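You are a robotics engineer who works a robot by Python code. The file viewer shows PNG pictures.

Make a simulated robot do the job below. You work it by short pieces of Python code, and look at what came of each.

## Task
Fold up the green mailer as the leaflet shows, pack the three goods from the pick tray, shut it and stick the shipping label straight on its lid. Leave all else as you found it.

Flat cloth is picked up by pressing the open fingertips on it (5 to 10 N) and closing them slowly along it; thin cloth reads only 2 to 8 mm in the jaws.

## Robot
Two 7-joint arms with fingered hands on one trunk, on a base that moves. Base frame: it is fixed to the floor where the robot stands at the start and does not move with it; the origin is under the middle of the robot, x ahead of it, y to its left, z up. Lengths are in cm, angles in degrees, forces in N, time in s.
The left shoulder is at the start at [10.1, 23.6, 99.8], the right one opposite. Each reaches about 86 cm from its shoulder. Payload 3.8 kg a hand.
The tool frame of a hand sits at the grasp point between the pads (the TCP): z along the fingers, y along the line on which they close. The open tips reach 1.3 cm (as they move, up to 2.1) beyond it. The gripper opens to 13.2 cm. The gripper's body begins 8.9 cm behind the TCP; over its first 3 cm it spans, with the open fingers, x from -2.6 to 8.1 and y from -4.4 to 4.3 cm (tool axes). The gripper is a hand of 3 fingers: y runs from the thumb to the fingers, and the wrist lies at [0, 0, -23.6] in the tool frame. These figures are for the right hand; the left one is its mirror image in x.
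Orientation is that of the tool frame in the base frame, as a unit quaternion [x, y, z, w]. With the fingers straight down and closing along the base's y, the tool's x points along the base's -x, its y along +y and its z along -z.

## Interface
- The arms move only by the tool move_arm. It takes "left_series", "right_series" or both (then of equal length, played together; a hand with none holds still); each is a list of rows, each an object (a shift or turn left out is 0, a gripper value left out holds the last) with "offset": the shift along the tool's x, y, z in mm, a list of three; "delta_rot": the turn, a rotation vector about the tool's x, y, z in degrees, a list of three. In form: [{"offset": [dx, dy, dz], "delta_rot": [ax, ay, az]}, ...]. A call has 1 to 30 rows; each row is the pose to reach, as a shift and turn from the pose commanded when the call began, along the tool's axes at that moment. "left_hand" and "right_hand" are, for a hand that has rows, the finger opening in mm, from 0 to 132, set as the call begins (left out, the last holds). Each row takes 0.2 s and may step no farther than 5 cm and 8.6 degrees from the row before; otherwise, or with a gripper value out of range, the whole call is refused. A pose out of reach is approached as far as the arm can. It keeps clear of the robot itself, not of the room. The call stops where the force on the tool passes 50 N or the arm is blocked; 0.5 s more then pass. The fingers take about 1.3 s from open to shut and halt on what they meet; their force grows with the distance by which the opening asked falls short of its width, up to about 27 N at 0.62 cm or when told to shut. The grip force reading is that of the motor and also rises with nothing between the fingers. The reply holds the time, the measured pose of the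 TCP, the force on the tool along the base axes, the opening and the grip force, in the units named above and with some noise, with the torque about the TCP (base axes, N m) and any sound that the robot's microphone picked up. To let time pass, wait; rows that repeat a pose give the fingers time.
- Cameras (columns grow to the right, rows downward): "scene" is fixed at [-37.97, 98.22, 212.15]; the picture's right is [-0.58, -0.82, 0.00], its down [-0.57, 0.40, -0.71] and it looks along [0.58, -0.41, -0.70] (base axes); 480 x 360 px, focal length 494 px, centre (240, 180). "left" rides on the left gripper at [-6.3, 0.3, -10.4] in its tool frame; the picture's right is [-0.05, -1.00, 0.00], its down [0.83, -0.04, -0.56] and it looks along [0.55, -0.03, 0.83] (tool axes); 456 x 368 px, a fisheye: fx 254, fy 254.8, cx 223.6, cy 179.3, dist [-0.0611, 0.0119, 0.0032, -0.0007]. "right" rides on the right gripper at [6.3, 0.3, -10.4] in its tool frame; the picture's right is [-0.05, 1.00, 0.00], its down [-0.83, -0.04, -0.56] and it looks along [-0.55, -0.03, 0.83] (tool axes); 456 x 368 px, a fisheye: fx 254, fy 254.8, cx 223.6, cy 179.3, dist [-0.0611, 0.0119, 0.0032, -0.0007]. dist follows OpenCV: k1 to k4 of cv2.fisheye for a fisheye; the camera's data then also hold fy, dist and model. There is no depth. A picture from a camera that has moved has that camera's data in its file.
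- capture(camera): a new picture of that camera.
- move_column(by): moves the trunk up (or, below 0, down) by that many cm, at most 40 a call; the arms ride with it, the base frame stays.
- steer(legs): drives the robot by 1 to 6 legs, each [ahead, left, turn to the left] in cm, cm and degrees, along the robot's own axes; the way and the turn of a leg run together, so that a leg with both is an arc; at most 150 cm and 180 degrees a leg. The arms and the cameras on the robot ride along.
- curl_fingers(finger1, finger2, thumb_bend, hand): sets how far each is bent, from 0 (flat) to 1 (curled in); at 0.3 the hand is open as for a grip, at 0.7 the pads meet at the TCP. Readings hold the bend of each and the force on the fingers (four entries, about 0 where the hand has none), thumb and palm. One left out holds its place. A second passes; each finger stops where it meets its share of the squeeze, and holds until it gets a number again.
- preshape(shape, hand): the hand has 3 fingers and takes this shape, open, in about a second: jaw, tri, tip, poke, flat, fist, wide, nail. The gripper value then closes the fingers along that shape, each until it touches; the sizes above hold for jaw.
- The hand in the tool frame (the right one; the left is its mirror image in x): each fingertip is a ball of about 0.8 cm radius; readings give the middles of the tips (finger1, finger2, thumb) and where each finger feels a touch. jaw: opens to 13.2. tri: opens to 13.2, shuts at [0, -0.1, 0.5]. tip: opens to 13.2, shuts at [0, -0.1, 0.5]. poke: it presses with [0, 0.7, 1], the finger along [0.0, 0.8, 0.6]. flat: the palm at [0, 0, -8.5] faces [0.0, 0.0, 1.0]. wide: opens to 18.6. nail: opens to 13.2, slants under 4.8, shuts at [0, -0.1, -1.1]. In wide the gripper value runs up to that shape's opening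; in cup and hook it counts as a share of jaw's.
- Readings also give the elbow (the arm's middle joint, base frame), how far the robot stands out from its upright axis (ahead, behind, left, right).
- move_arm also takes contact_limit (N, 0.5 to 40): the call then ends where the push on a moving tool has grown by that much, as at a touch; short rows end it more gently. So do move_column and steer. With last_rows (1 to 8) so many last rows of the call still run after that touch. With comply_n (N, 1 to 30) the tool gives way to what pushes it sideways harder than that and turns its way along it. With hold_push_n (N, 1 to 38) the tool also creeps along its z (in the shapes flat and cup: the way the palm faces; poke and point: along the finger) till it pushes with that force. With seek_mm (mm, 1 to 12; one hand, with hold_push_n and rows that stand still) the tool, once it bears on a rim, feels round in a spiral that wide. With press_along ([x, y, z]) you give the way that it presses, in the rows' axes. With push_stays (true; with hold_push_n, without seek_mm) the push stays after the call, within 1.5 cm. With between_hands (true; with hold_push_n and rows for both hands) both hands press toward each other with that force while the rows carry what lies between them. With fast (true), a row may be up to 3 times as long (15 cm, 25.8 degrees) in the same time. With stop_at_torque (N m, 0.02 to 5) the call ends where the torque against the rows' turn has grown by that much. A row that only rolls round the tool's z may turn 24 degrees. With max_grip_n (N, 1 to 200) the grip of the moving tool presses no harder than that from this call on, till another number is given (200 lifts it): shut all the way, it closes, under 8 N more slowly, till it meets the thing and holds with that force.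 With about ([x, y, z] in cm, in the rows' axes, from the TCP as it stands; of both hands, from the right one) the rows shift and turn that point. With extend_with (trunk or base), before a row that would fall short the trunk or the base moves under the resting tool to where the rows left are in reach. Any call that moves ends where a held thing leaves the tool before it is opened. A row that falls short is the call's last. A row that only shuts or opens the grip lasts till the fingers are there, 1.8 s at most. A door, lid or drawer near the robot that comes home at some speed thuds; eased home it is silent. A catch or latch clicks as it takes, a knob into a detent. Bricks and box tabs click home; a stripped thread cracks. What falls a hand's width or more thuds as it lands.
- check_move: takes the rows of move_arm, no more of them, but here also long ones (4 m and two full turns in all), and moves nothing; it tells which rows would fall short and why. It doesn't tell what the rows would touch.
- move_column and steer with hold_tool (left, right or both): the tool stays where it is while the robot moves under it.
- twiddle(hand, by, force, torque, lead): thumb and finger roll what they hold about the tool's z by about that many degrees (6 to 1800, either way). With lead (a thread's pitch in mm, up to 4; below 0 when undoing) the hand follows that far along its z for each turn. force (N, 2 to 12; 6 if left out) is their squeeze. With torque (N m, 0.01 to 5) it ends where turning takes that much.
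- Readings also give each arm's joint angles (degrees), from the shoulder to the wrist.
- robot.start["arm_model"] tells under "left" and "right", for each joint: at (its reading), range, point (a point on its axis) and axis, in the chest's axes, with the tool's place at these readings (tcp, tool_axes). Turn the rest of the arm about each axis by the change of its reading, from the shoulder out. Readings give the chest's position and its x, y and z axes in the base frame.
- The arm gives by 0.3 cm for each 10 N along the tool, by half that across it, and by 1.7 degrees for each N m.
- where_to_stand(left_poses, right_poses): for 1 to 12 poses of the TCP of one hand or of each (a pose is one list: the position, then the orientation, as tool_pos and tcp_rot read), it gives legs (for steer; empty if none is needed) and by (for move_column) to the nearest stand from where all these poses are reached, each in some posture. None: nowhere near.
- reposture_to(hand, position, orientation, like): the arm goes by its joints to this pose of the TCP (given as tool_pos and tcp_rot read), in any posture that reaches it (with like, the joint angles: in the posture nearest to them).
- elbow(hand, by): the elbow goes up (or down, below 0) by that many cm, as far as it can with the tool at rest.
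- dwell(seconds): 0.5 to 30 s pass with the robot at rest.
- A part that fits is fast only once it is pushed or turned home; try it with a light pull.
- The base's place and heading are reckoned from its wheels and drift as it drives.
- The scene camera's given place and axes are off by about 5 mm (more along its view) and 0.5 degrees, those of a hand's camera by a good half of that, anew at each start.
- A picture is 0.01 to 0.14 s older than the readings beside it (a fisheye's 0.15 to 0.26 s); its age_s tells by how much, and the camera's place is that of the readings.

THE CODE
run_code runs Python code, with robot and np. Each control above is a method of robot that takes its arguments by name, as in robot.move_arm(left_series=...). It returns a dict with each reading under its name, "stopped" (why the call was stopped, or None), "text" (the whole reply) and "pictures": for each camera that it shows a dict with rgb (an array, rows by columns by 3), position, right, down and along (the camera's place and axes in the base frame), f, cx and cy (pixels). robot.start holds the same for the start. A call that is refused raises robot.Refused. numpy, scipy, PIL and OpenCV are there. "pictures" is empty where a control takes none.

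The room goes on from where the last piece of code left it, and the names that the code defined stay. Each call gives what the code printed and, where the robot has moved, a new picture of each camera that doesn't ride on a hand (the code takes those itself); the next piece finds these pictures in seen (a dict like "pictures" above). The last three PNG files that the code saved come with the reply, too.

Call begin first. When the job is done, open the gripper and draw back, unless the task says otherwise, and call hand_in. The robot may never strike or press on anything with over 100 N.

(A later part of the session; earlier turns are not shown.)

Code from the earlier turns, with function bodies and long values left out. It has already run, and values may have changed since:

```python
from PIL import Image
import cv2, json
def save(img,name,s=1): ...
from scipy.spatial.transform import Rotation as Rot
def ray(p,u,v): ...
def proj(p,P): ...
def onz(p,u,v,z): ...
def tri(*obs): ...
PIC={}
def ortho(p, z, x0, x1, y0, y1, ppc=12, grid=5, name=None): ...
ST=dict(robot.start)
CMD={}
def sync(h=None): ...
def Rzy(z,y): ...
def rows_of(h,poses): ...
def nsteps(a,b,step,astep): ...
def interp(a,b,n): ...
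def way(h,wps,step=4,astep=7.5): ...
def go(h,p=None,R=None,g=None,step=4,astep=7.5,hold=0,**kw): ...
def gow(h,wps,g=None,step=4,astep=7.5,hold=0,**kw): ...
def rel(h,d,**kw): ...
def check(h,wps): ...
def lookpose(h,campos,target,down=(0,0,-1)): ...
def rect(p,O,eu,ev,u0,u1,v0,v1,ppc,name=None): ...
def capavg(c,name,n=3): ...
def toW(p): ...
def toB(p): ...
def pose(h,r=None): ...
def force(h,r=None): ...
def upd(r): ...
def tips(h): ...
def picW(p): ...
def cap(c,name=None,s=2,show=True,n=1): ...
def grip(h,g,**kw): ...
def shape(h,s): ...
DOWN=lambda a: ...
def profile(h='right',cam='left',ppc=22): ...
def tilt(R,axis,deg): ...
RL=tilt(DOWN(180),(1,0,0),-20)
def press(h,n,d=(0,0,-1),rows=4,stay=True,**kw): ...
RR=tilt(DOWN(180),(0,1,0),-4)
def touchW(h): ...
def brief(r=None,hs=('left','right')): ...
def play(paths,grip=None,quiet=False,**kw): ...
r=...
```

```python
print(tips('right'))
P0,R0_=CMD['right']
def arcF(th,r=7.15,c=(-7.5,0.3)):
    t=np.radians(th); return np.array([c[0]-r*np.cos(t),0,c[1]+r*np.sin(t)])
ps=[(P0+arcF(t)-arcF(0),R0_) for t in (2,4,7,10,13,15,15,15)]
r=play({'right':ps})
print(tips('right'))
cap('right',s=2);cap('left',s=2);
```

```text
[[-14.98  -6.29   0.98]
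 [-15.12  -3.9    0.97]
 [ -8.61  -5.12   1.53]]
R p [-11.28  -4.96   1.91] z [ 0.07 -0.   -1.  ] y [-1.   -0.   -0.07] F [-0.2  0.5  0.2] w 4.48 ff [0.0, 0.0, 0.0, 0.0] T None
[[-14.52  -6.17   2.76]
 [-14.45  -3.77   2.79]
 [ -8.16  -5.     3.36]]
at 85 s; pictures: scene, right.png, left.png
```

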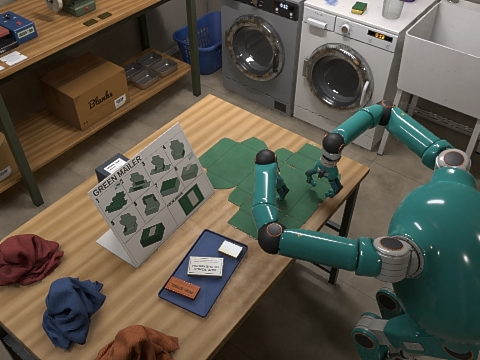

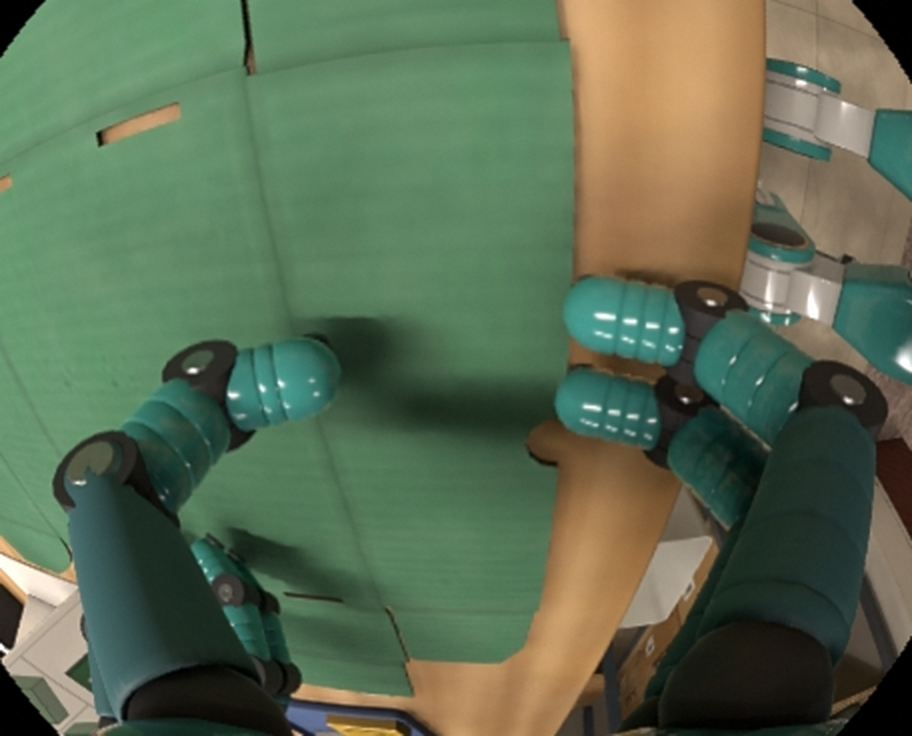

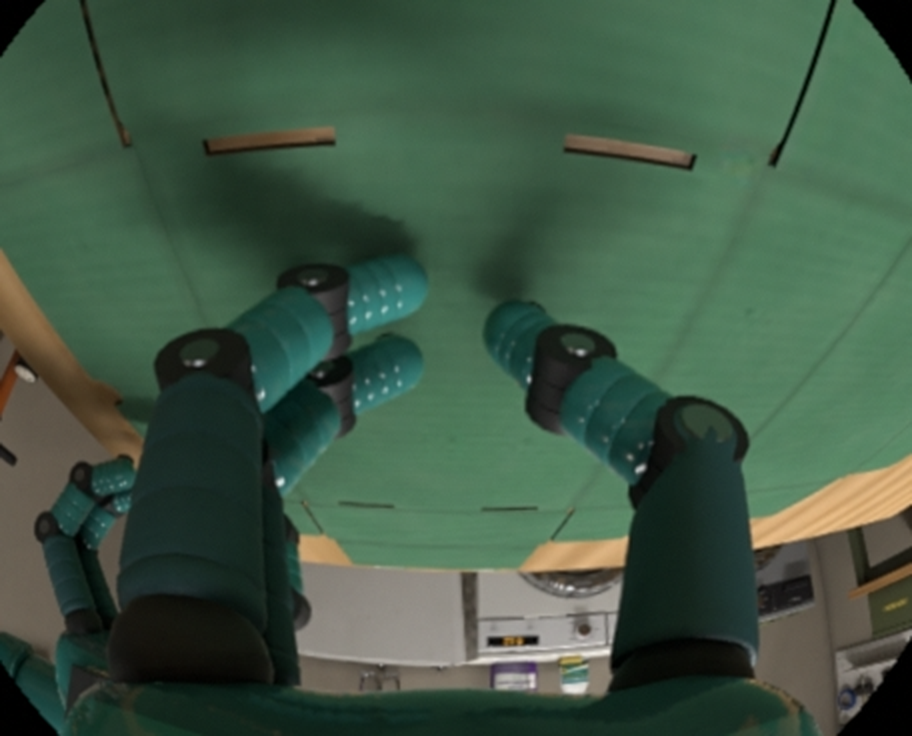

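```python
rel('left',[0,3,8],quiet=True)
shape('left','wide')
go('right',[-8,-6,14],DOWN(180),g=20,quiet=True)
PL=lookpose('left',np.array([-8,4.5,14.]),np.array([-8,-6,15.]),down=(0,0,1))
print(PL[0],PL[1].as_matrix()[:,2]); check('left',[PL])
```

```text
[-8.   -7.65 14.63] [ 0.   -0.88 -0.47]
every row is in reach
left fingertips at the last pose, as now bent (base frame): [[43.0, -2.9, 93.1], [43.1, -4.0, 95.2], [62.5, 2.2, 95.3]]
at 88 s; pictures: scene
```

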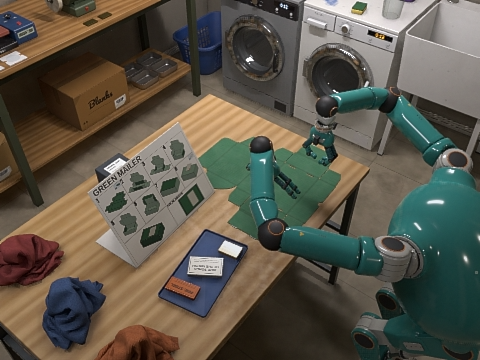

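```python
PL=lookpose('left',np.array([-8,6.5,14.]),np.array([-8,-6,15.]),down=(0,0,1))
gow('left',[(PL[0]+[0,8,0],PL[1]),PL],step=2,hold=2)
def prof2(xoff,ppc=70,y0=-8,y1=8,z0=-4.5,z1=2):
    p=cap('left',show=False,n=4); P,R=pose('right'); M=R.as_matrix()
    im=np.ascontiguousarray(rect(p,P+M[:,0]*xoff,-M[:,1],M[:,2],y0,y1,z0,z1,ppc))
    im=(255*(im/255.)**0.7).astype(np.uint8)
    ov=im.copy()
    for k in range(int(y0),int(y1)+1): cv2.line(ov,(int((k-y0)*ppc),0),(int((k-y0)*ppc),im.shape[0]),(255,255,0) if k else (255,0,0),1)
    for k in range(int(z0),int(z1)+1): cv2.line(ov,(0,int((k-z0)*ppc)),(im.shape[1],int((k-z0)*ppc)),(255,255,0) if k else (255,0,0),1)
    return cv2.addWeighted(ov,0.25,im,0.75,0)
a=prof2(-0.6); print(ST['right_fingertips'])
shape('right','jaw'); grip('right',20,quiet=True)
b=prof2(-0.6); print(ST['right_fingertips'])
save(np.vstack([a,b]),'a.png',1)
```

```text
L p [-7.97 -5.62 14.01] z [-0.   -0.87 -0.49] y [-1.    0.03 -0.04] F [ 0.2 -0.3  0. ] w 18.44 ff [0.0, 0.0, 0.0, 0.0] T None
[[1.16, 1.8, -1.07], [-1.21, 1.78, -1.09], [0.01, -1.93, -1.17]]
[[1.21, 1.7, 0.5], [-1.22, 1.61, 0.5], [-0.01, -1.85, 0.27]]
at 94 s; pictures: scene, a.png
```

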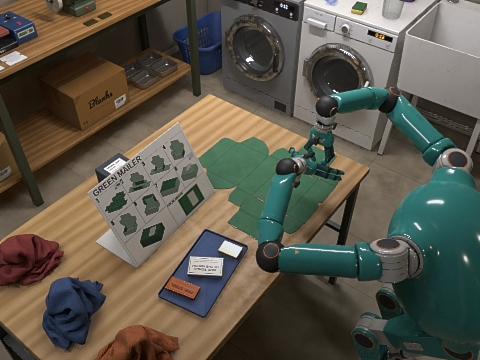

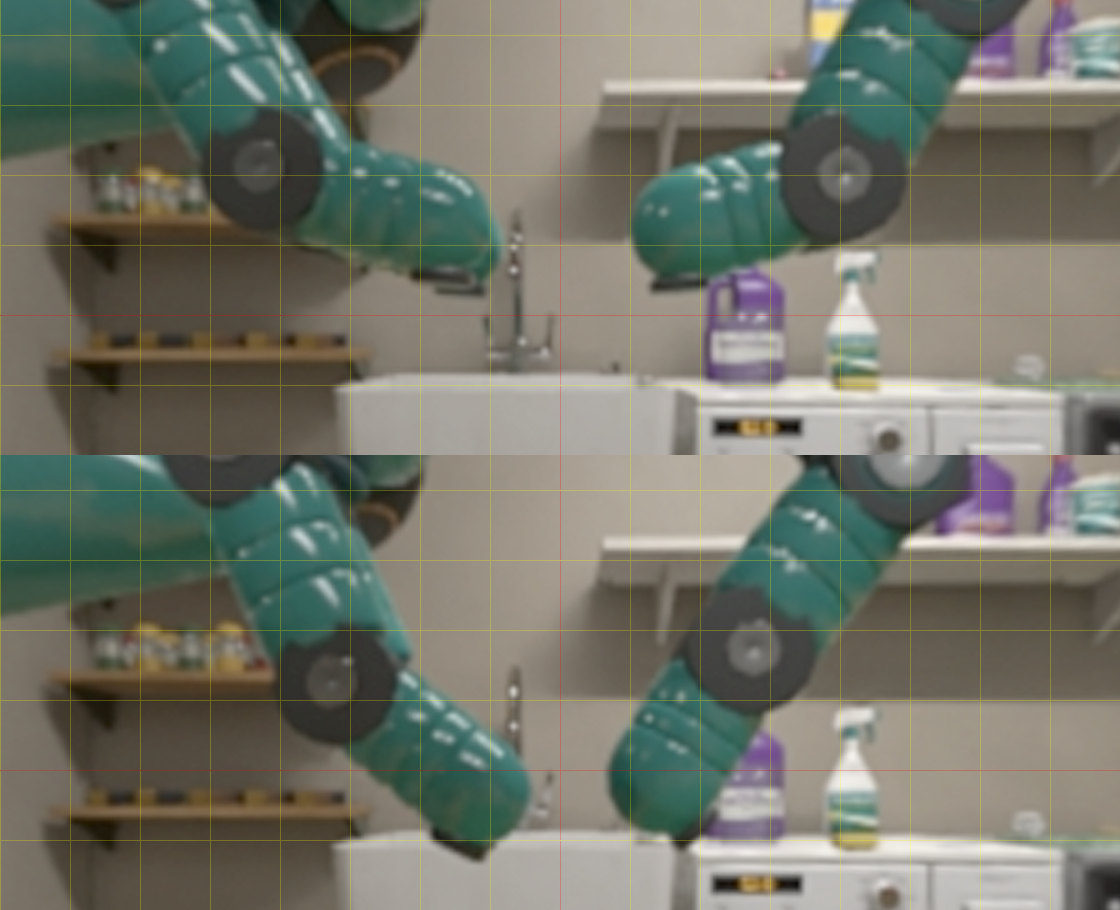

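```python
rel('left',[0,10,0],quiet=True)
go('right',[-14,-30,16],DOWN(180),quiet=True)
shape('left','jaw')
go('left',[3,5,8],DOWN(180),g=66,hold=2)
print(ST['left_fingertips'])
go('left',[3,5,3],quiet=True)
r=go('left',[3,5,0.8],step=0.3,contact_limit=3.0)
r=press('left',9,rows=5,stay=False); print(tips('left'))
a=cap('left','h0',show=False)
def drag(h,d,n=9,step=1.0,R=None,stay=True):
    p,R0=CMD[h]
    ps=way(h,[(p+np.array(d,float),R)],step,3); ps+=[ps[-1]]*2
    kw={'push_stays':True} if stay else {}
    return play({h:ps},hold_push_n=n,press_along=R0.inv().apply([0,0,-1.]).tolist(),**kw)
drag('left',[-3,-4,0])
b=cap('left','h1',show=False)
save(np.hstack([a['rgb'],b['rgb']]),'a.png',1.4)
```

```text
L p [3.1  5.06 7.38] z [ 0.  0. -1.] y [-1.    0.01 -0.  ] F [0.5 0.2 0.1] w 6.56 ff [0.0, 0.0, 0.1, 0.0] T None
[[-1.18, 4.13, 0.52], [1.16, 4.1, 0.48], [0.03, -4.23, 0.42]]
L p [3.06 4.81 1.75] z [ 0.  0. -1.] y [-1.    0.01 -0.  ] F [-0.2 -0.1  0.4] w 6.57 ff [0.5, 0.1, 0.1, 0.0] T [array([-1.14,  5.96,  0.22]), None, None]
  ** stopped in row 5 (left hand) the force on the tool changed by as much as was asked; the commanded pose now lies on the row's line, as far along as the tool got
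STOPPED: stopped in row 5 (left hand): the force on the tool changed by as much as was asked; the commanded pose now lies on the row's line, as far along as th
L p [3.04 5.01 1.6 ] z [-0. -0. -1.] y [-1.    0.01  0.  ] F [-0.2 -0.5  7. ] w 6.59 ff [3.9, 3.5, 1.1, 0.1] T [array([-1.17,  6.26,  0.25]), array([-1.19,  3.93,  0.23]), array([7.7 , 5.07, 0.14])]
[[-1.09  6.22  1.09]
 [-1.07  3.88  1.14]
 [ 7.27  4.94  1.17]]
L p [0.08 1.08 1.7 ] z [-0.  0. -1.] y [-1.    0.01  0.  ] F [2.9 2.2 9. ] w 6.78 ff [4.3, 4.6, 0.0, 0.0] T [array([-4.45,  2.26,  0.3 ]), array([-4.13,  0.06,  0.26]), None]
at 106 s; pictures: scene, a.png
```

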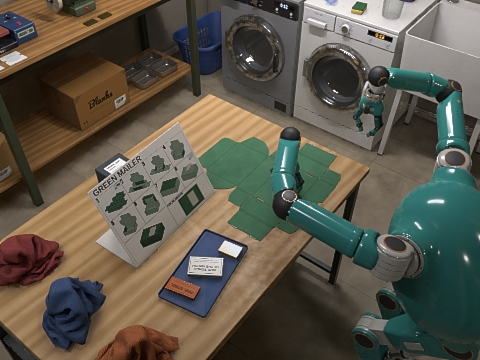

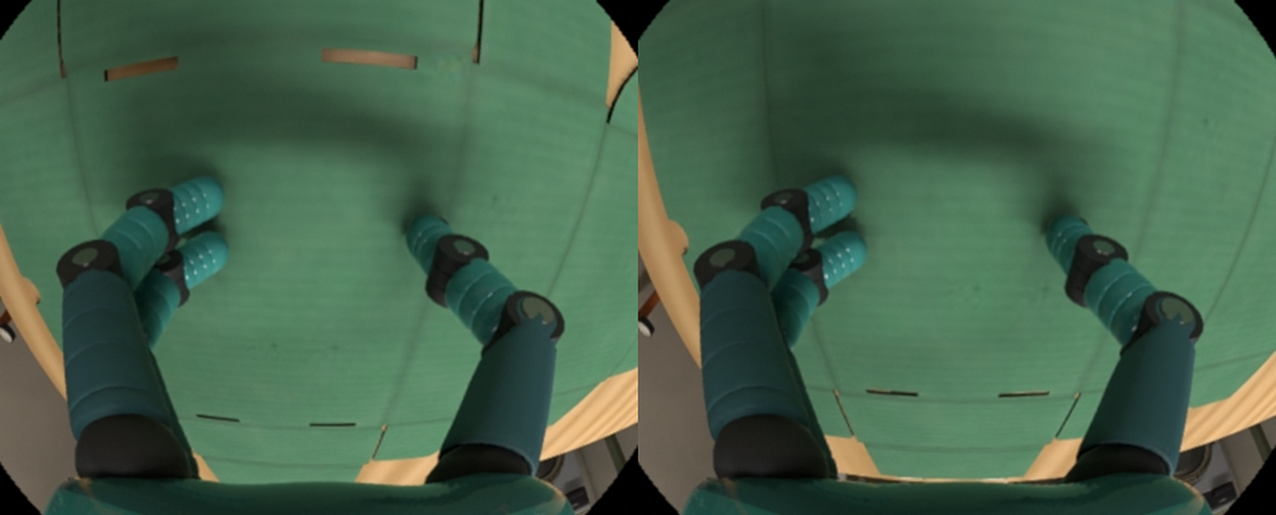

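```python
rel('left',[0,0,6],quiet=True)
shape('left','wide')
print(ST['left_joint angles'])
check('left',[([3,0,6],DOWN(180)),([3,0,6],DOWN(90))]); check('left',[([3,0,6],DOWN(180)),([3,0,6],DOWN(270))])
go('left',[3,0,6],DOWN(90),g=170,hold=2)
print(ST['left_fingertips'])
r=go('left',[3,0,-1],step=0.3,contact_limit=3.0)
r=press('left',8,rows=5,stay=False); print(tips('left'))
a=cap('left','h0',show=False)
drag('left',[-2,-3,0],n=8)
b=cap('left','h1',show=False)
save(np.hstack([a['rgb'],b['rgb']]),'a.png',1.4)
```

```text
[127.1, 37.4, -71.7, 71.2, -84.0, 98.2, 62.1]
every row is in reach
left fingertips at the last pose, as now bent (base frame): [[59.6, 18.6, 86.8], [57.3, 17.9, 86.8], [64.3, -1.0, 86.9]]
every row is in reach
left fingertips at the last pose, as now bent (base frame): [[63.2, -1.4, 86.8], [65.5, -0.7, 86.8], [58.4, 18.2, 87.0]]
L p [ 3.01 -0.05  5.52] z [ 0.  0. -1.] y [-0.  1.  0.] F [0.3 0.2 0. ] w 16.89 ff [0.0, 0.1, 0.0, 0.0] T None
[[-1.27, 9.33, -0.7], [1.2, 9.37, -0.73], [-0.04, -9.39, -0.78]]
L p [ 2.96 -0.18  0.33] z [ 0.  0. -1.] y [-0.01  1.    0.  ] F [ 0.5 -0.3  1.6] w 17.15 ff [0.4, 0.8, 0.4, 0.0] T [array([4.02, 9.23, 0.39]), array([1.72, 9.12, 0.29]), array([ 3.07, -9.53,  0.44])]
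  ** stopped in row 21 (left hand) the force on the tool changed by as much as was asked; the commanded pose now lies on the row's line, as far along as the tool got
STOPPED: stopped in row 21 (left hand): the force on the tool changed by as much as was asked; the commanded pose now lies on the row's line, as far along as t
L p [ 3.04 -0.02  0.18] z [ 0.  0. -1.] y [-0.01  1.    0.  ] F [0.5 0.2 6.5] w 17.24 ff [2.5, 2.9, 3.5, 0.0] T [array([4.1 , 9.34, 0.24]), array([1.77, 9.25, 0.36]), array([ 3.16, -9.34,  0.23])]
[[ 4.24  9.22  0.96]
 [ 1.79  9.35  0.94]
 [ 3.08 -9.32  1.08]]
L p [ 1.09 -2.96  0.25] z [ 0.01 -0.   -1.  ] y [-0.01  1.   -0.  ] F [1.4 1.9 7.4] w 16.87 ff [2.1, 2.2, 4.5, 0.1] T [array([2.14, 6.21, 0.24]), array([-0.18,  6.38,  0.28]), array([  1.19, -12.16,   0.3 ])]
at 118 s; pictures: scene, a.png
```

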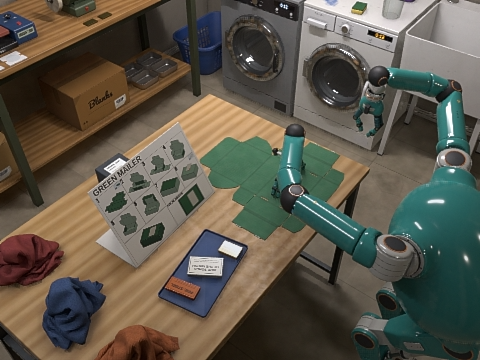

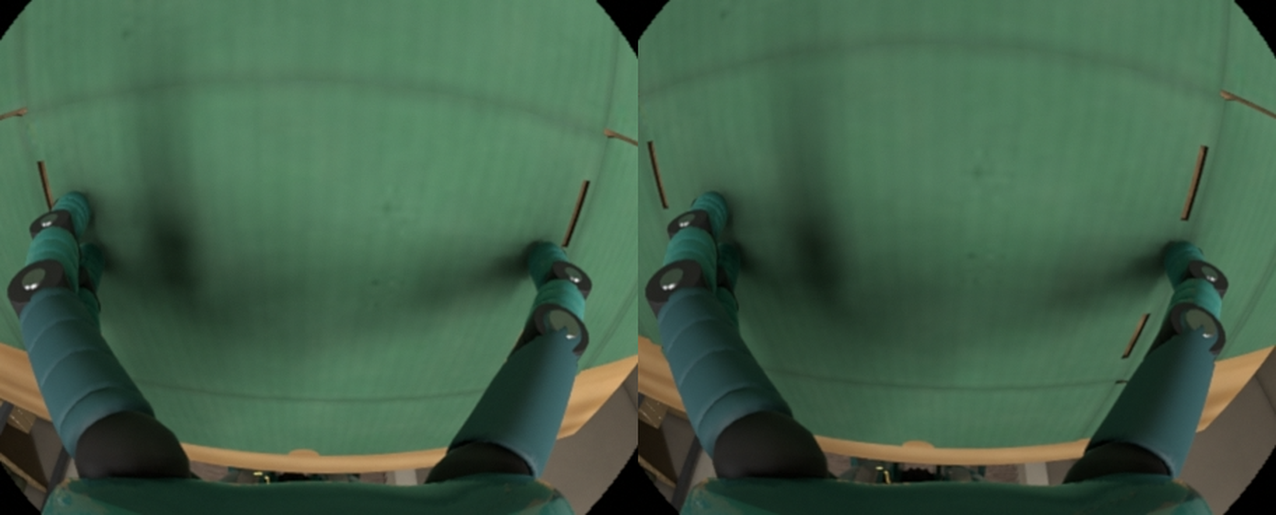

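```python
a=cap('left','h0',show=False)
press('left',16,rows=4,stay=False)
drag('left',[-3,-4,0],n=16,step=0.5)
b=cap('left','h1',show=False)
save(np.vstack([ortho(a,0.3,-14,10,-22,16,22,2),ortho(b,0.3,-14,10,-22,16,22,2)]),'a.png',1)
```

```text
L p [ 1.05 -3.05  0.12] z [ 0.01 -0.   -1.  ] y [-0.01  1.   -0.  ] F [ 1.4  1.  12.6] w 16.87 ff [4.6, 4.2, 7.8, 0.0] T [array([2.1 , 6.31, 0.29]), array([-0.25,  6.33,  0.32]), array([  1.11, -12.44,   0.21])]
L p [-1.8  -6.87  0.07] z [ 0.01 -0.   -1.  ] y [-0.01  1.   -0.  ] F [ 3.8  4.6 15.8] w 17.09 ff [3.7, 5.0, 7.5, 0.1] T [array([-0.7 ,  2.5 ,  0.28]), array([-3.04,  2.56,  0.27]), array([ -1.72, -16.13,   0.2 ])]
at 122 s; pictures: scene, a.png
```

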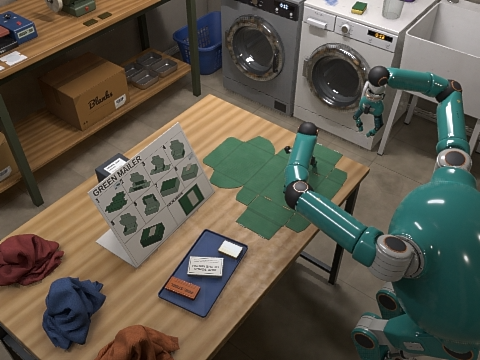

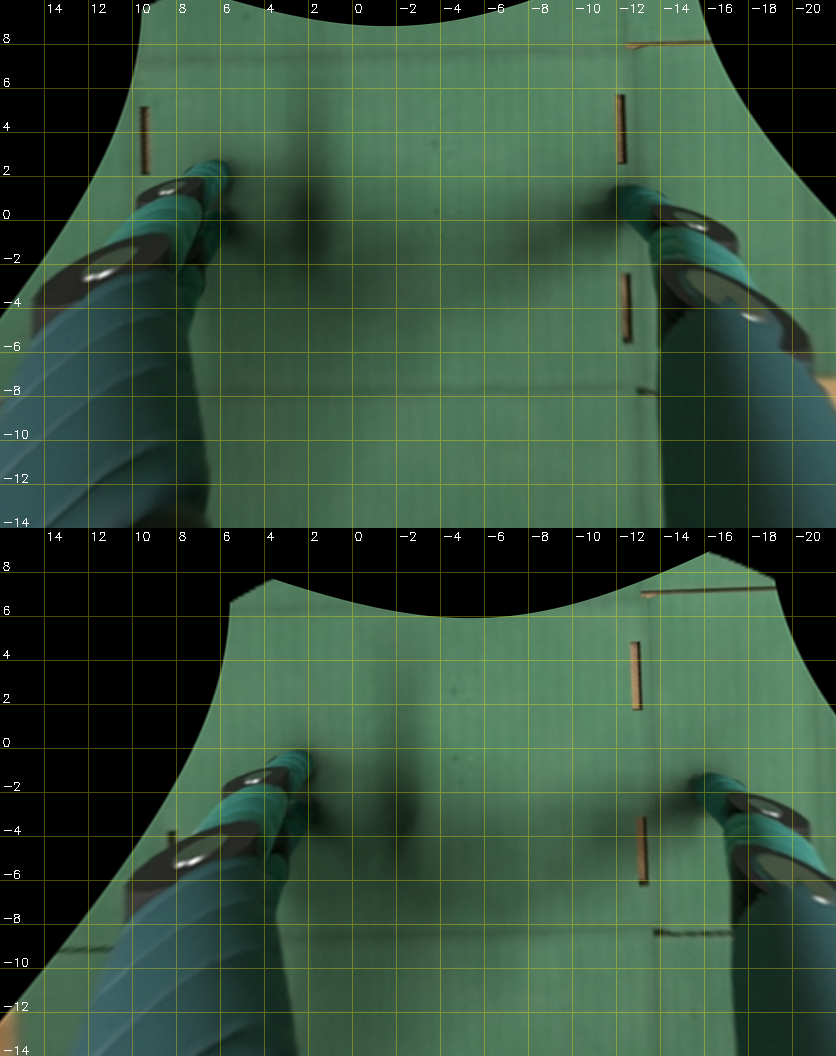

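```python
rel('left',[0,0,8],quiet=True)
PTOP=lookpose('left',np.array([-2,-2,30.]),np.array([2,-2,0.]),down=(-1,0,0))
go('left',*PTOP,g=186,hold=2)
p=cap('left','T1',n=3,show=False)
ortho(p,0.33,-22,36,-32,30,18,2,'o1.png');
ortho(PIC['L6'],0.33,-17,39,-29,2,20,1,'o2.png');
```

```text
L p [-2.01 -7.14  3.47] z [ 0.  0. -1.] y [-0.01  1.    0.  ] F [ 0.6 -0.5 -0.2] w 17.0 ff [0.0, 0.0, 0.0, 0.1] T None
  ** stopped in row 2 (left hand) the held thing left the tool; the commanded pose is now the measured one
STOPPED: stopped in row 2 (left hand): the held thing left the tool; the commanded pose is now the measured one
L p [ 0.1  -1.83 18.17] z [ 0.66 -0.   -0.75] y [0.04 1.   0.03] F [ 0.  -0.1  0.2] w 18.43 ff [0.0, 0.0, 0.0, 0.1] T None
at 125 s; pictures: scene, o1.png, o2.png
```

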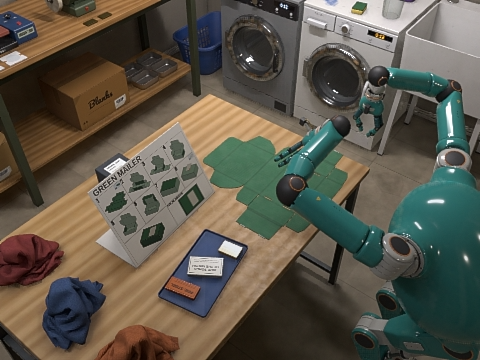

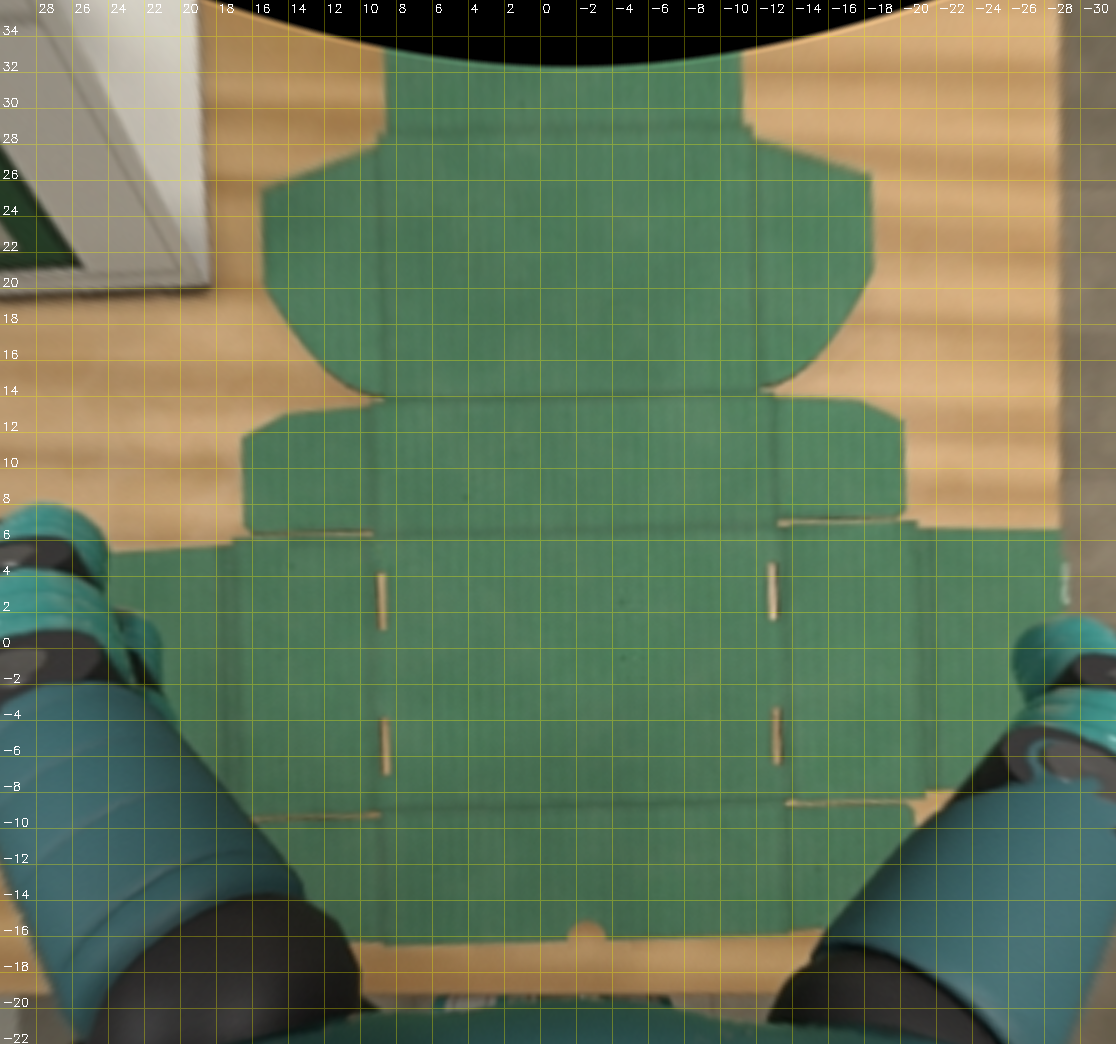

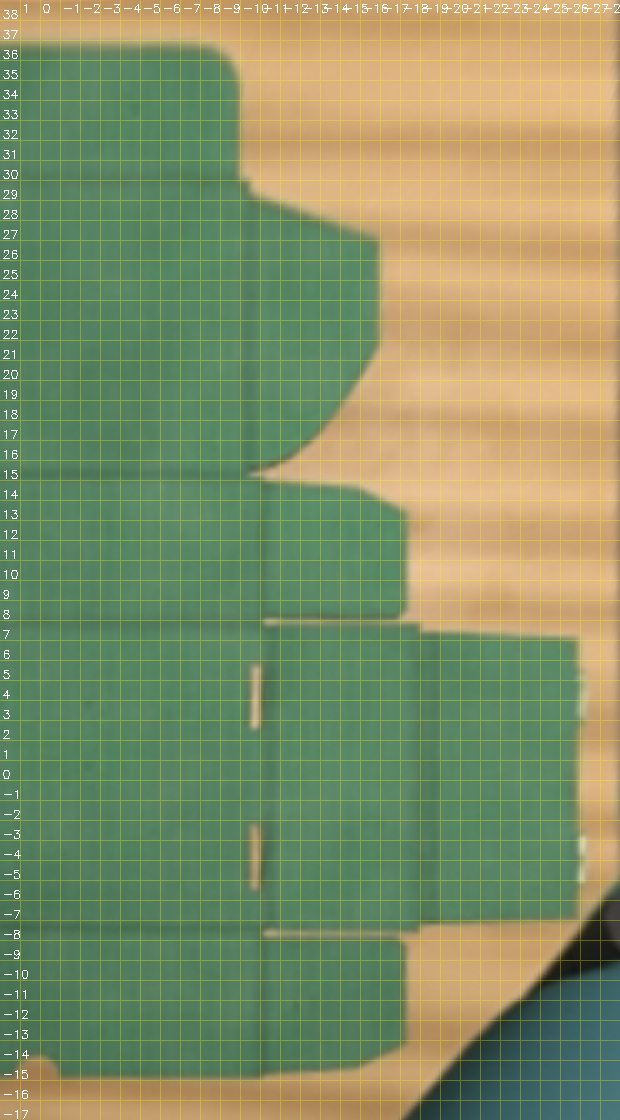

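```python
ZT=0.30
BX=dict(x=-1.1,y=-1.95,th=1.6,front=0,back=0,lid=0,tuck=0,dl=0,dr=0,efl=0,efr=0,ebl=0,ebr=0,sl=0,sr=0,il=0,ir=0,z=0)
def hinge(pt,ax,deg):
    T=np.eye(4);R=Rot.from_rotvec(np.radians(deg)*np.array(ax,float)).as_matrix();T[:3,:3]=R;T[:3,3]=np.array(pt)-R@np.array(pt);return T
HZ=-0.12
def frames(B):
    T0=hinge((0,0,0),(0,0,1),B['th']);T0[:3,3]=[B['x'],B['y'],ZT+B['z']]
    F={'base':T0}
    F['front']=T0@hinge((-7.62,0,HZ),(0,1,0),B['front'])
    F['back']=T0@hinge((7.62,0,HZ),(0,-1,0),B['back'])
    F['lid']=F['back']@hinge((15.1,0,HZ),(0,-1,0),B['lid'])
    F['tuck']=F['lid']@hinge((29.9,0,HZ),(0,-1,0),B['tuck'])
    for s,k in((1,'l'),(-1,'r')):
        F['d'+k]=F['lid']@hinge((0,10.4*s,HZ),(s,0,0),B['d'+k])
        F['ef'+k]=F['front']@hinge((0,11.2*s,HZ),(s,0,0),B['ef'+k])
        F['eb'+k]=F['back']@hinge((0,11.2*s,HZ),(s,0,0),B['eb'+k])
        F['s'+k]=T0@hinge((0,11.45*s,HZ),(s,0,0),B['s'+k])
        F['p'+k]=F['s'+k]@hinge((0,19.0*s,HZ),(s,0,0),B['i'+k]/2)
        F['i'+k]=F['p'+k]@hinge((0,19.65*s,HZ),(s,0,0),B['i'+k]/2)
    return F
POLY={'base':[(-7.62,-11.45),(7.62,-11.45),(7.62,11.45),(-7.62,11.45)],
'front':[(-7.62,-11.2),(-14.97,-11.2),(-14.97,-1.1),(-14.2,-.8),(-13.9,0),(-14.2,.8),(-14.97,1.1),(-14.97,11.2),(-7.62,11.2)],
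'back':[(7.62,-11.2),(15.1,-11.2),(15.1,11.2),(7.62,11.2)],
'lid':[(15.1,-10.4),(29.9,-10.4),(29.9,10.4),(15.1,10.4)],
'tuck':[(29.9,-9.95),(34.6,-9.95),(36,-9.35),(36.6,-7.95),(36.6,7.95),(36,9.35),(34.6,9.95),(29.9,9.95)]}
for s,k in((1,'l'),(-1,'r')):
    m=lambda L:[(a,b*s) for a,b in L]
    POLY['d'+k]=m([(15.3,10.4),(15.6,11.6),(16.5,13.0),(18.5,15.0),(21.7,17.0),(27,17.0),(29.1,10.4)])
    e=[(7.95,11.2),(7.95,17.9),(8.4,18.35),(13.2,18.35),(14.45,16),(14.75,11.2)]
    POLY['eb'+k]=m(e);POLY['ef'+k]=m([(-a,b) for a,b in e])
    POLY['s'+k]=m([(-7.7,11.45),(-7.7,19),(7.7,19),(7.7,11.45)])
    POLY['i'+k]=m([(-7.3,19.65),(-7.05,26.9),(7.05,26.9),(7.3,19.65)])
def bp(panel,x,y,z=0,B=None):
    return (frames(B or BX)[panel]@np.array([x,y,z,1.]))[:3]
def wire(B,only=None,n=8):
    F=frames(B);out={}
    items=list(POLY.items())+[('base',[(a*sx,b*sy) for a,b in((2.45,10.6),(5.55,10.6),(5.55,11.05),(2.45,11.05))]) for sx in(1,-1) for sy in (1,-1)]
    L=[]
    for k,P in items:
        if only and k not in only: continue
        P=np.array(P+[P[0]],float)
        Q=np.concatenate([np.linspace(P[i],P[i+1],n) for i in range(len(P)-1)])
        Q=np.c_[Q,np.zeros(len(Q)),np.ones(len(Q))]@F[k].T
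        L.append((k,Q[:,:3]))
    return L
def overlay(p,B=None,s=2.5,name=None,only=None,pts=None,gam=0.8,crop=None):
    im=cv2.resize(p['rgb'],None,fx=s,fy=s,interpolation=cv2.INTER_CUBIC)
    im=(255*(im/255.)**gam).astype(np.uint8)
    ov=im.copy()
    if B is not False:
      for k,Q in wire(B or BX,only):
        uv=(proj(p,Q)+0.5)*s-0.5
        ok=((Q-p['position'])@p['along'])>0.5
        for i in range(len(Q)-1):
            if ok[i] and ok[i+1]: cv2.line(ov,tuple((uv[i]*16).astype(int)),tuple((uv[i+1]*16).astype(int)),(255,40,40),1,cv2.LINE_AA,4)
    for P in (pts if pts is not None else []):
        uv=(proj(p,P)+0.5)*s-0.5; cv2.circle(ov,tuple(uv.astype(int)),4,(255,255,0),1)
    im=cv2.addWeighted(ov,0.6,im,0.4,0)
    if crop: im=im[int(crop[1]*s):int(crop[3]*s),int(crop[0]*s):int(crop[2]*s)]
    if name: Image.fromarray(im).save(name)
    return im
overlay(PIC['T1'],name='a.png');
```

```text
at 125 s; pictures: a.png
```

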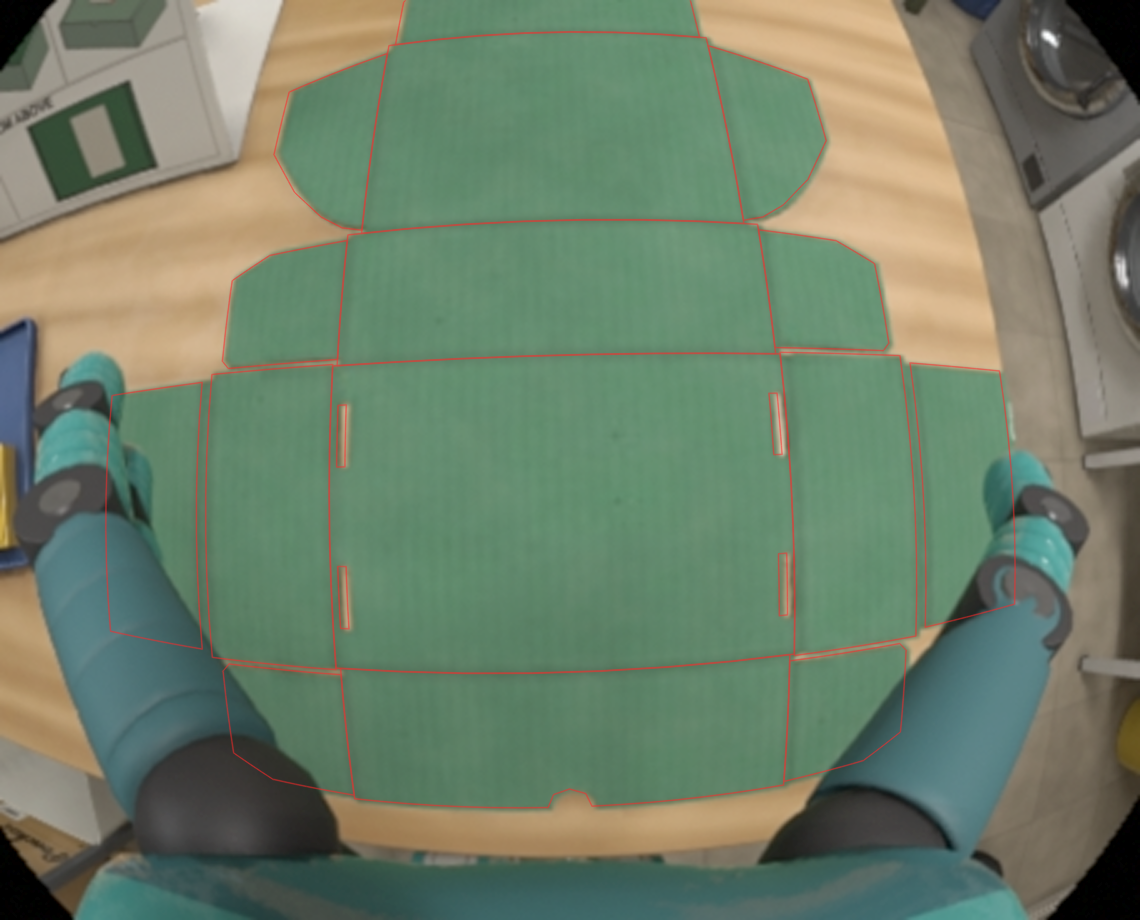

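```python
c=bp('il',0,22.6); print(c)
RC=DOWN(180+1.6)
go('left',[c[0],c[1],7],RC,g=160,hold=2)
print(ST['left_fingertips'],tips('left'))
r=go('left',[c[0],c[1],-1],step=0.3,contact_limit=2.0)
print(tips('left'))
overlay(cap('left',show=False),name='a.png',s=2);
```

```text
[-1.73 20.64  0.3 ]
L p [-1.68 20.64  6.89] z [ 0.   -0.01 -1.  ] y [-1.   -0.03 -0.  ] F [-0.2  0.1  0. ] w 15.92 ff [0.0, 0.0, 0.1, 0.0] T None
[[-1.22, 8.81, -0.31], [1.2, 8.77, -0.26], [0.01, -8.87, -0.47]] [[-10.52  21.64   7.19]
 [-10.42  19.23   7.16]
 [  7.19  20.86   7.36]]
L p [-1.8  20.58  0.44] z [ 0.   -0.01 -1.  ] y [-1.   -0.02 -0.  ] F [-0.6  0.8  0.2] w 16.07 ff [0.2, 0.4, 0.3, 0.0] T [None, array([-10.51,  19.36,  -0.02]), None]
  ** stopped in row 24 (left hand) the force on the tool changed by as much as was asked; the commanded pose now lies on the row's line, as far along as the tool got
STOPPED: stopped in row 24 (left hand): the force on the tool changed by as much as was asked; the commanded pose now lies on the row's line, as far along as t
[[-10.63  21.61   0.9 ]
 [-10.63  19.2    0.78]
 [  7.06  20.77   0.91]]
at 134 s; pictures: scene, a.png
```

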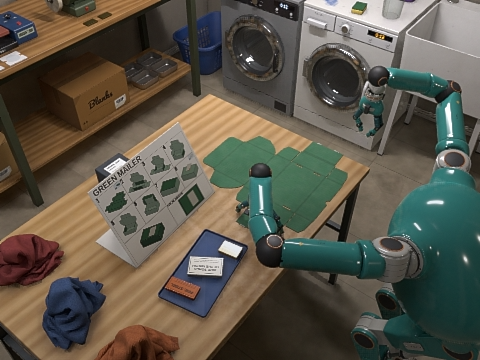

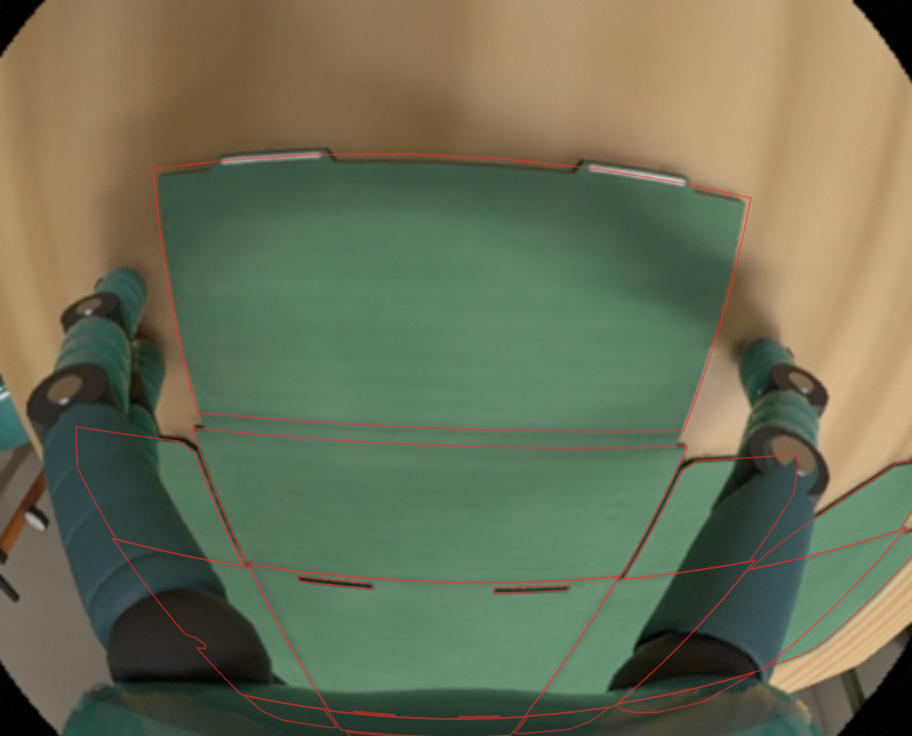

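```python
rel('left',[0,0,0.7],quiet=True)
grip('left',146,n=3); print(ST['left_fingertips'],tips('left'))
```

```text
L p [-1.69 20.54  0.99] z [-0.   -0.01 -1.  ] y [-1.   -0.02  0.  ] F [-0.2 -0.1  0.3] w 14.74 ff [0.0, 0.0, 0.0, 0.0] T None
[[-1.21, 8.1, 0.01], [1.24, 8.1, 0.13], [0.01, -8.2, -0.09]] [[-9.81 21.57  0.98]
 [-9.76 19.12  0.87]
 [ 6.51 20.72  1.07]]
at 136 s; pictures: scene
```

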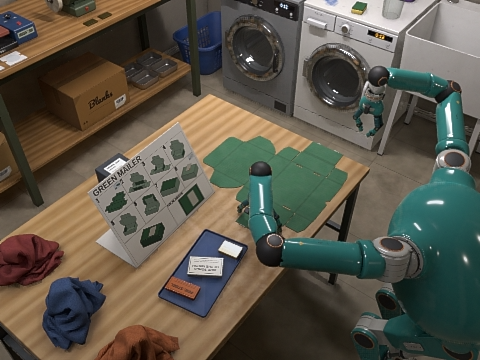

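```python
grip('left',135,n=4,max_grip_n=5); print(ST['left_fingertips'],tips('left'),ST['left_grip_force'])
```

```text
L p [-1.7  20.63  1.27] z [-0.   -0.01 -1.  ] y [-1.   -0.02  0.  ] F [-0.6  0.2  1.6] w 13.3 ff [2.0, 0.8, 1.4, 0.0] T [array([-8.83, 21.5 ,  0.41]), array([-8.91, 19.24,  0.36]), array([ 5.6 , 20.77,  0.38])]
[[-1.17, 7.67, 0.46], [1.23, 7.69, 0.38], [-0.02, -7.75, 0.33]] [[-9.4  21.63  0.81]
 [-9.36 19.23  0.9 ]
 [ 6.04 20.82  0.93]] 1.1
at 138 s; pictures: scene
```

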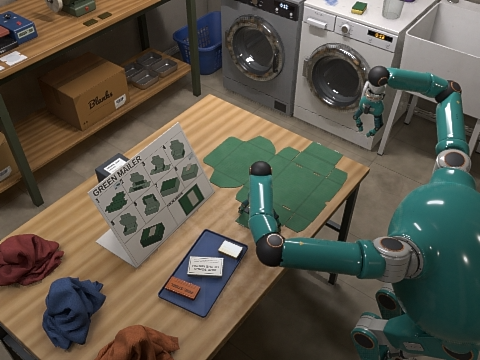

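```python
sync('left')
grip('left',130,n=2)
pa=pose('left')[0]
drag('left',[0,-6,0],n=3,step=0.8,stay=False)
d=pose('left')[0]-pa; BX['x']+=d[0];BX['y']+=d[1]
overlay(cap('left',show=False),name='a.png',s=2);
```

```text
L p [-1.65 20.58  1.27] z [ 0.   -0.01 -1.  ] y [-1.   -0.02 -0.  ] F [-1.3  0.9  3.7] w 13.13 ff [2.8, 2.1, 3.7, 0.0] T [array([-8.81, 21.49,  0.28]), array([-8.84, 19.21,  0.26]), array([ 5.65, 20.76,  0.25])]
L p [-1.47 14.66  1.62] z [ 0. -0. -1.] y [-1.   -0.03 -0.  ] F [-0.3  1.3  2.7] w 12.93 ff [0.6, 0.5, 1.4, 0.0] T [array([-8.51, 15.66,  0.33]), array([-8.42, 13.4 ,  0.38]), array([ 5.59, 14.81,  0.42])]
at 141 s; pictures: scene, a.png
```

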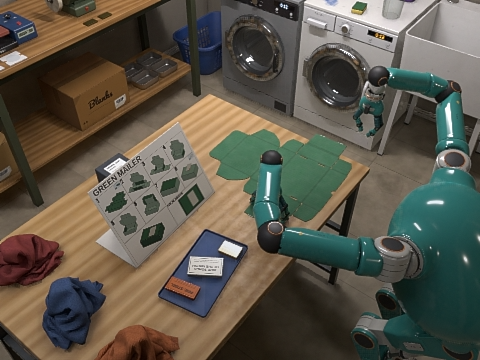

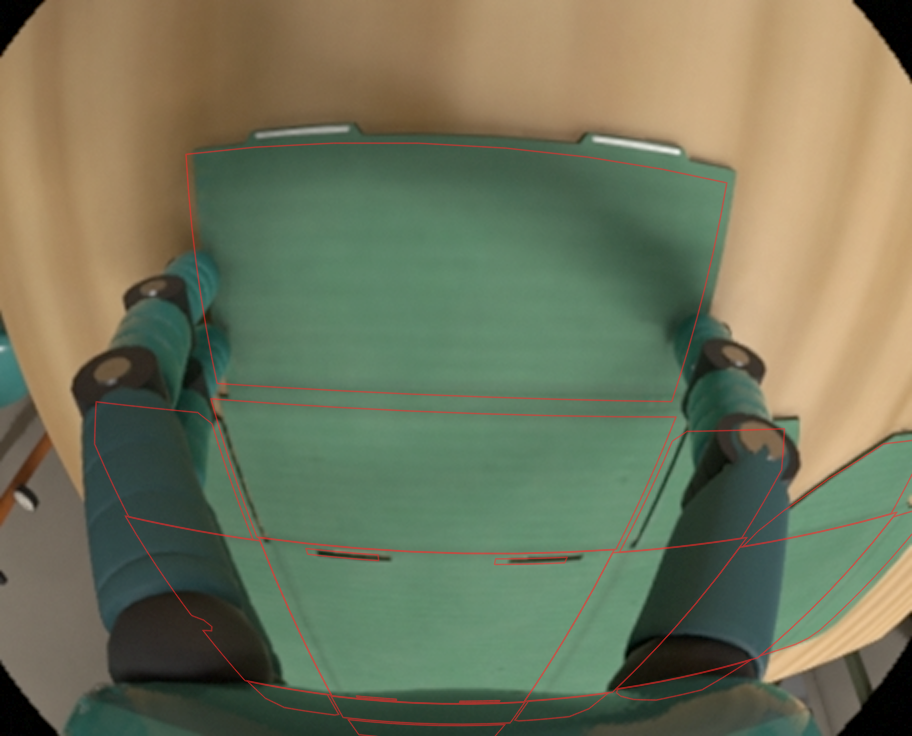

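```python
BX['y']+=0.35;BX['x']+=0.5;BX['th']+=1.0
pa=pose('left')[0]
press('left',5,rows=3,stay=False)
drag('left',[-3,-9,0],n=5,step=0.8,stay=False)
drag('left',[-5,0,0],n=5,step=0.8,stay=False)
d=pose('left')[0]-pa; BX['x']+=d[0];BX['y']+=d[1];print(BX)
overlay(cap('left',show=False),name='a.png',s=2);
overlay(cap('right',show=False),name='b.png',s=2);
```

```text
L p [-1.5  14.61  1.55] z [ 0. -0. -1.] y [-1.   -0.03 -0.  ] F [-0.2  0.4  3.4] w 12.99 ff [0.8, 0.6, 2.5, 0.0] T [array([-8.5 , 15.64,  0.35]), array([-8.53, 13.24,  0.28]), array([ 5.64, 14.74,  0.25])]
L p [-2.42 11.9   1.46] z [ 0.01 -0.   -1.  ] y [-1.   -0.03 -0.01] F [ 1.9 -0.5  2. ] w 13.14 ff [0.0, 0.1, 1.6, 0.0] T [None, None, array([ 5.  , 12.05,  0.31])]
  ** stopped in row 5 (left hand) the held thing left the tool; the commanded pose is now the measured one
STOPPED: stopped in row 5 (left hand): the held thing left the tool; the commanded pose is now the measured one
L p [-7.29 11.97  1.17] z [ 0.01 -0.   -1.  ] y [-1.   -0.03 -0.01] F [ 1.1 -0.   5.1] w 12.95 ff [0.5, 1.7, 3.3, 0.0] T [array([-14.74,  13.01,  -0.11]), array([-14.66,  10.74,  -0.07]), array([ 0.15, 12.16,  0.21])]
{'x': np.float64(-6.233090015864978), 'y': np.float64(-10.214615306162099), 'th': 2.6, 'front': 0, 'back': 0, 'lid': 0, 'tuck': 0, 'dl': 0, 'dr': 0, 'efl': 0, 'efr': 0, 'ebl': 0, 'ebr': 0, 'sl': 0, 'sr': 0, 'il': 0, 'ir': 0, 'z': 0}
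at 146 s; pictures: scene, a.png, b.png
```

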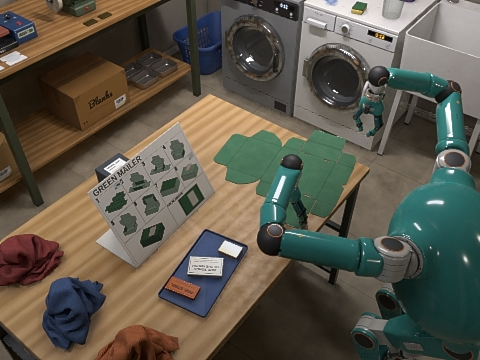

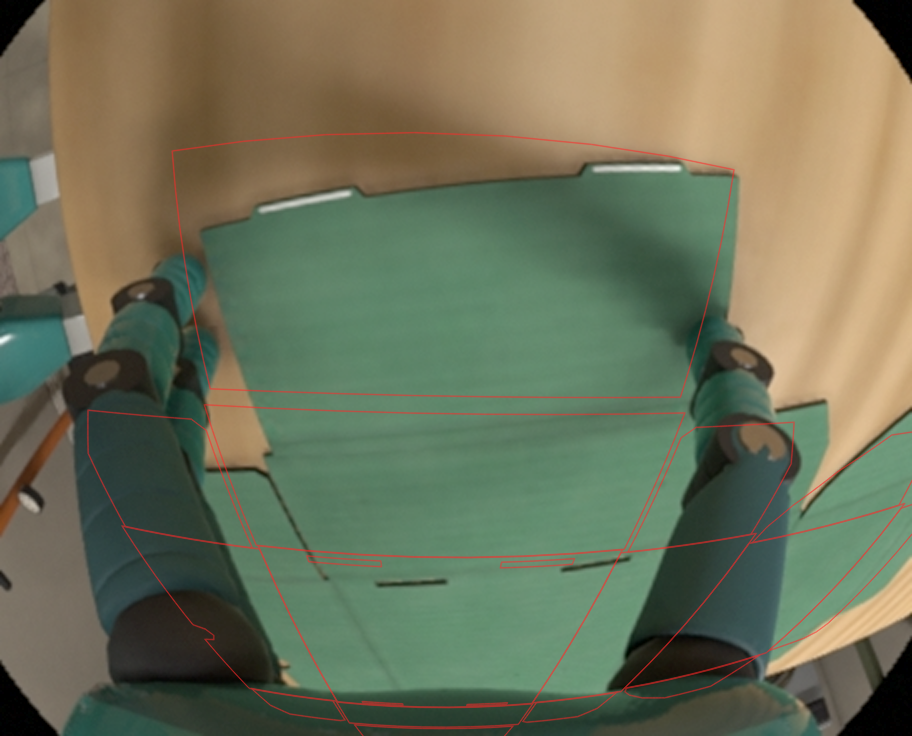

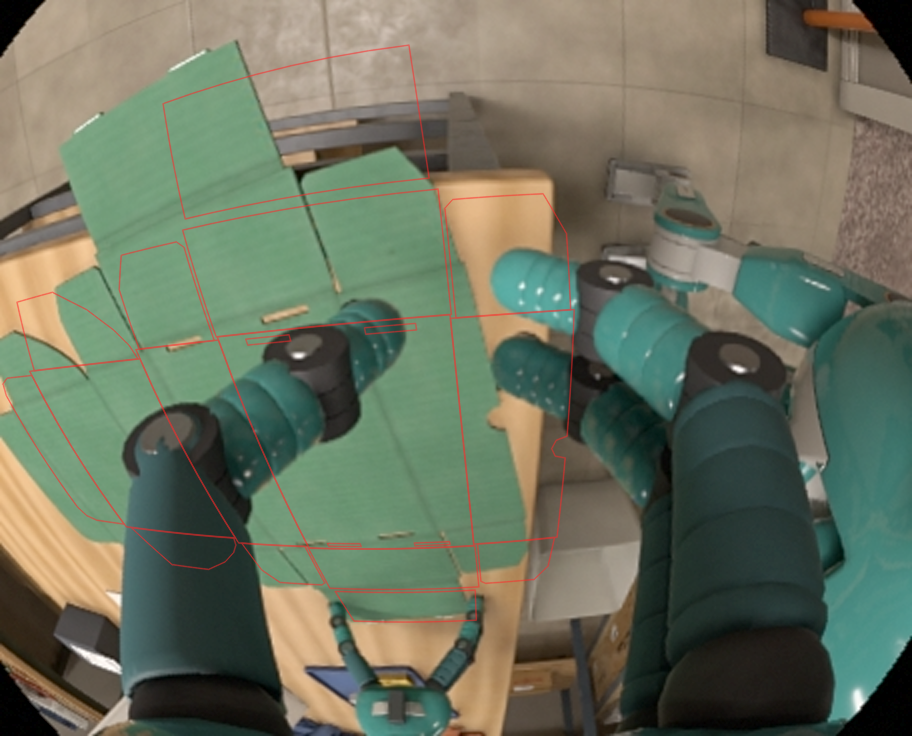

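```python
from scipy.optimize import least_squares
def fit(obs,keys,B=None,apply=True):
    B=B or BX
    def f(v):
        b=dict(B); b.update(zip(keys,v)); F=frames(b); out=[]
        for p,s,items in obs:
            for (k,x,y),(u,v_) in items:
                out+=list(proj(p,(F[k]@np.array([x,y,0,1.]))[:3])-(np.array([u,v_])+0.5)/s+0.5)
        return np.array(out)
    r=least_squares(f,[B[k] for k in keys])
    print({k:round(float(v),2) for k,v in zip(keys,r.x)},'res px',r.fun.round(1))
    if apply: B.update(zip(keys,map(float,r.x)))
fit([(PIC['left'],2,[(('il',-7.05,26.75),(202,230)),(('il',7.05,26.75),(738,176)),(('base',-4,10.82),(411,582)),(('base',4,10.82),(596,564))]),
     (PIC['right'],2,[(('ir',-7.05,-26.75),(237,41)),(('ir',7.05,-26.75),(61,148)),(('base',-4,-10.82),(285,314)),(('base',4,-10.82),(184,344))])],['x','y','th'])
overlay(PIC['right'],name='b.png',s=2);
print(bp('ir',0,-23.3))
```

```text
{'x': -1.69, 'y': -10.88, 'th': 11.45} res px [-1.5  4.1  1.5  2.2  1.6  0.9  1.1 -0.2  2.   5.4  2.9  3.1  1.2  2.2  2.5  1.1]
[  2.94 -33.71   0.3 ]
at 146 s; pictures: b.png
```

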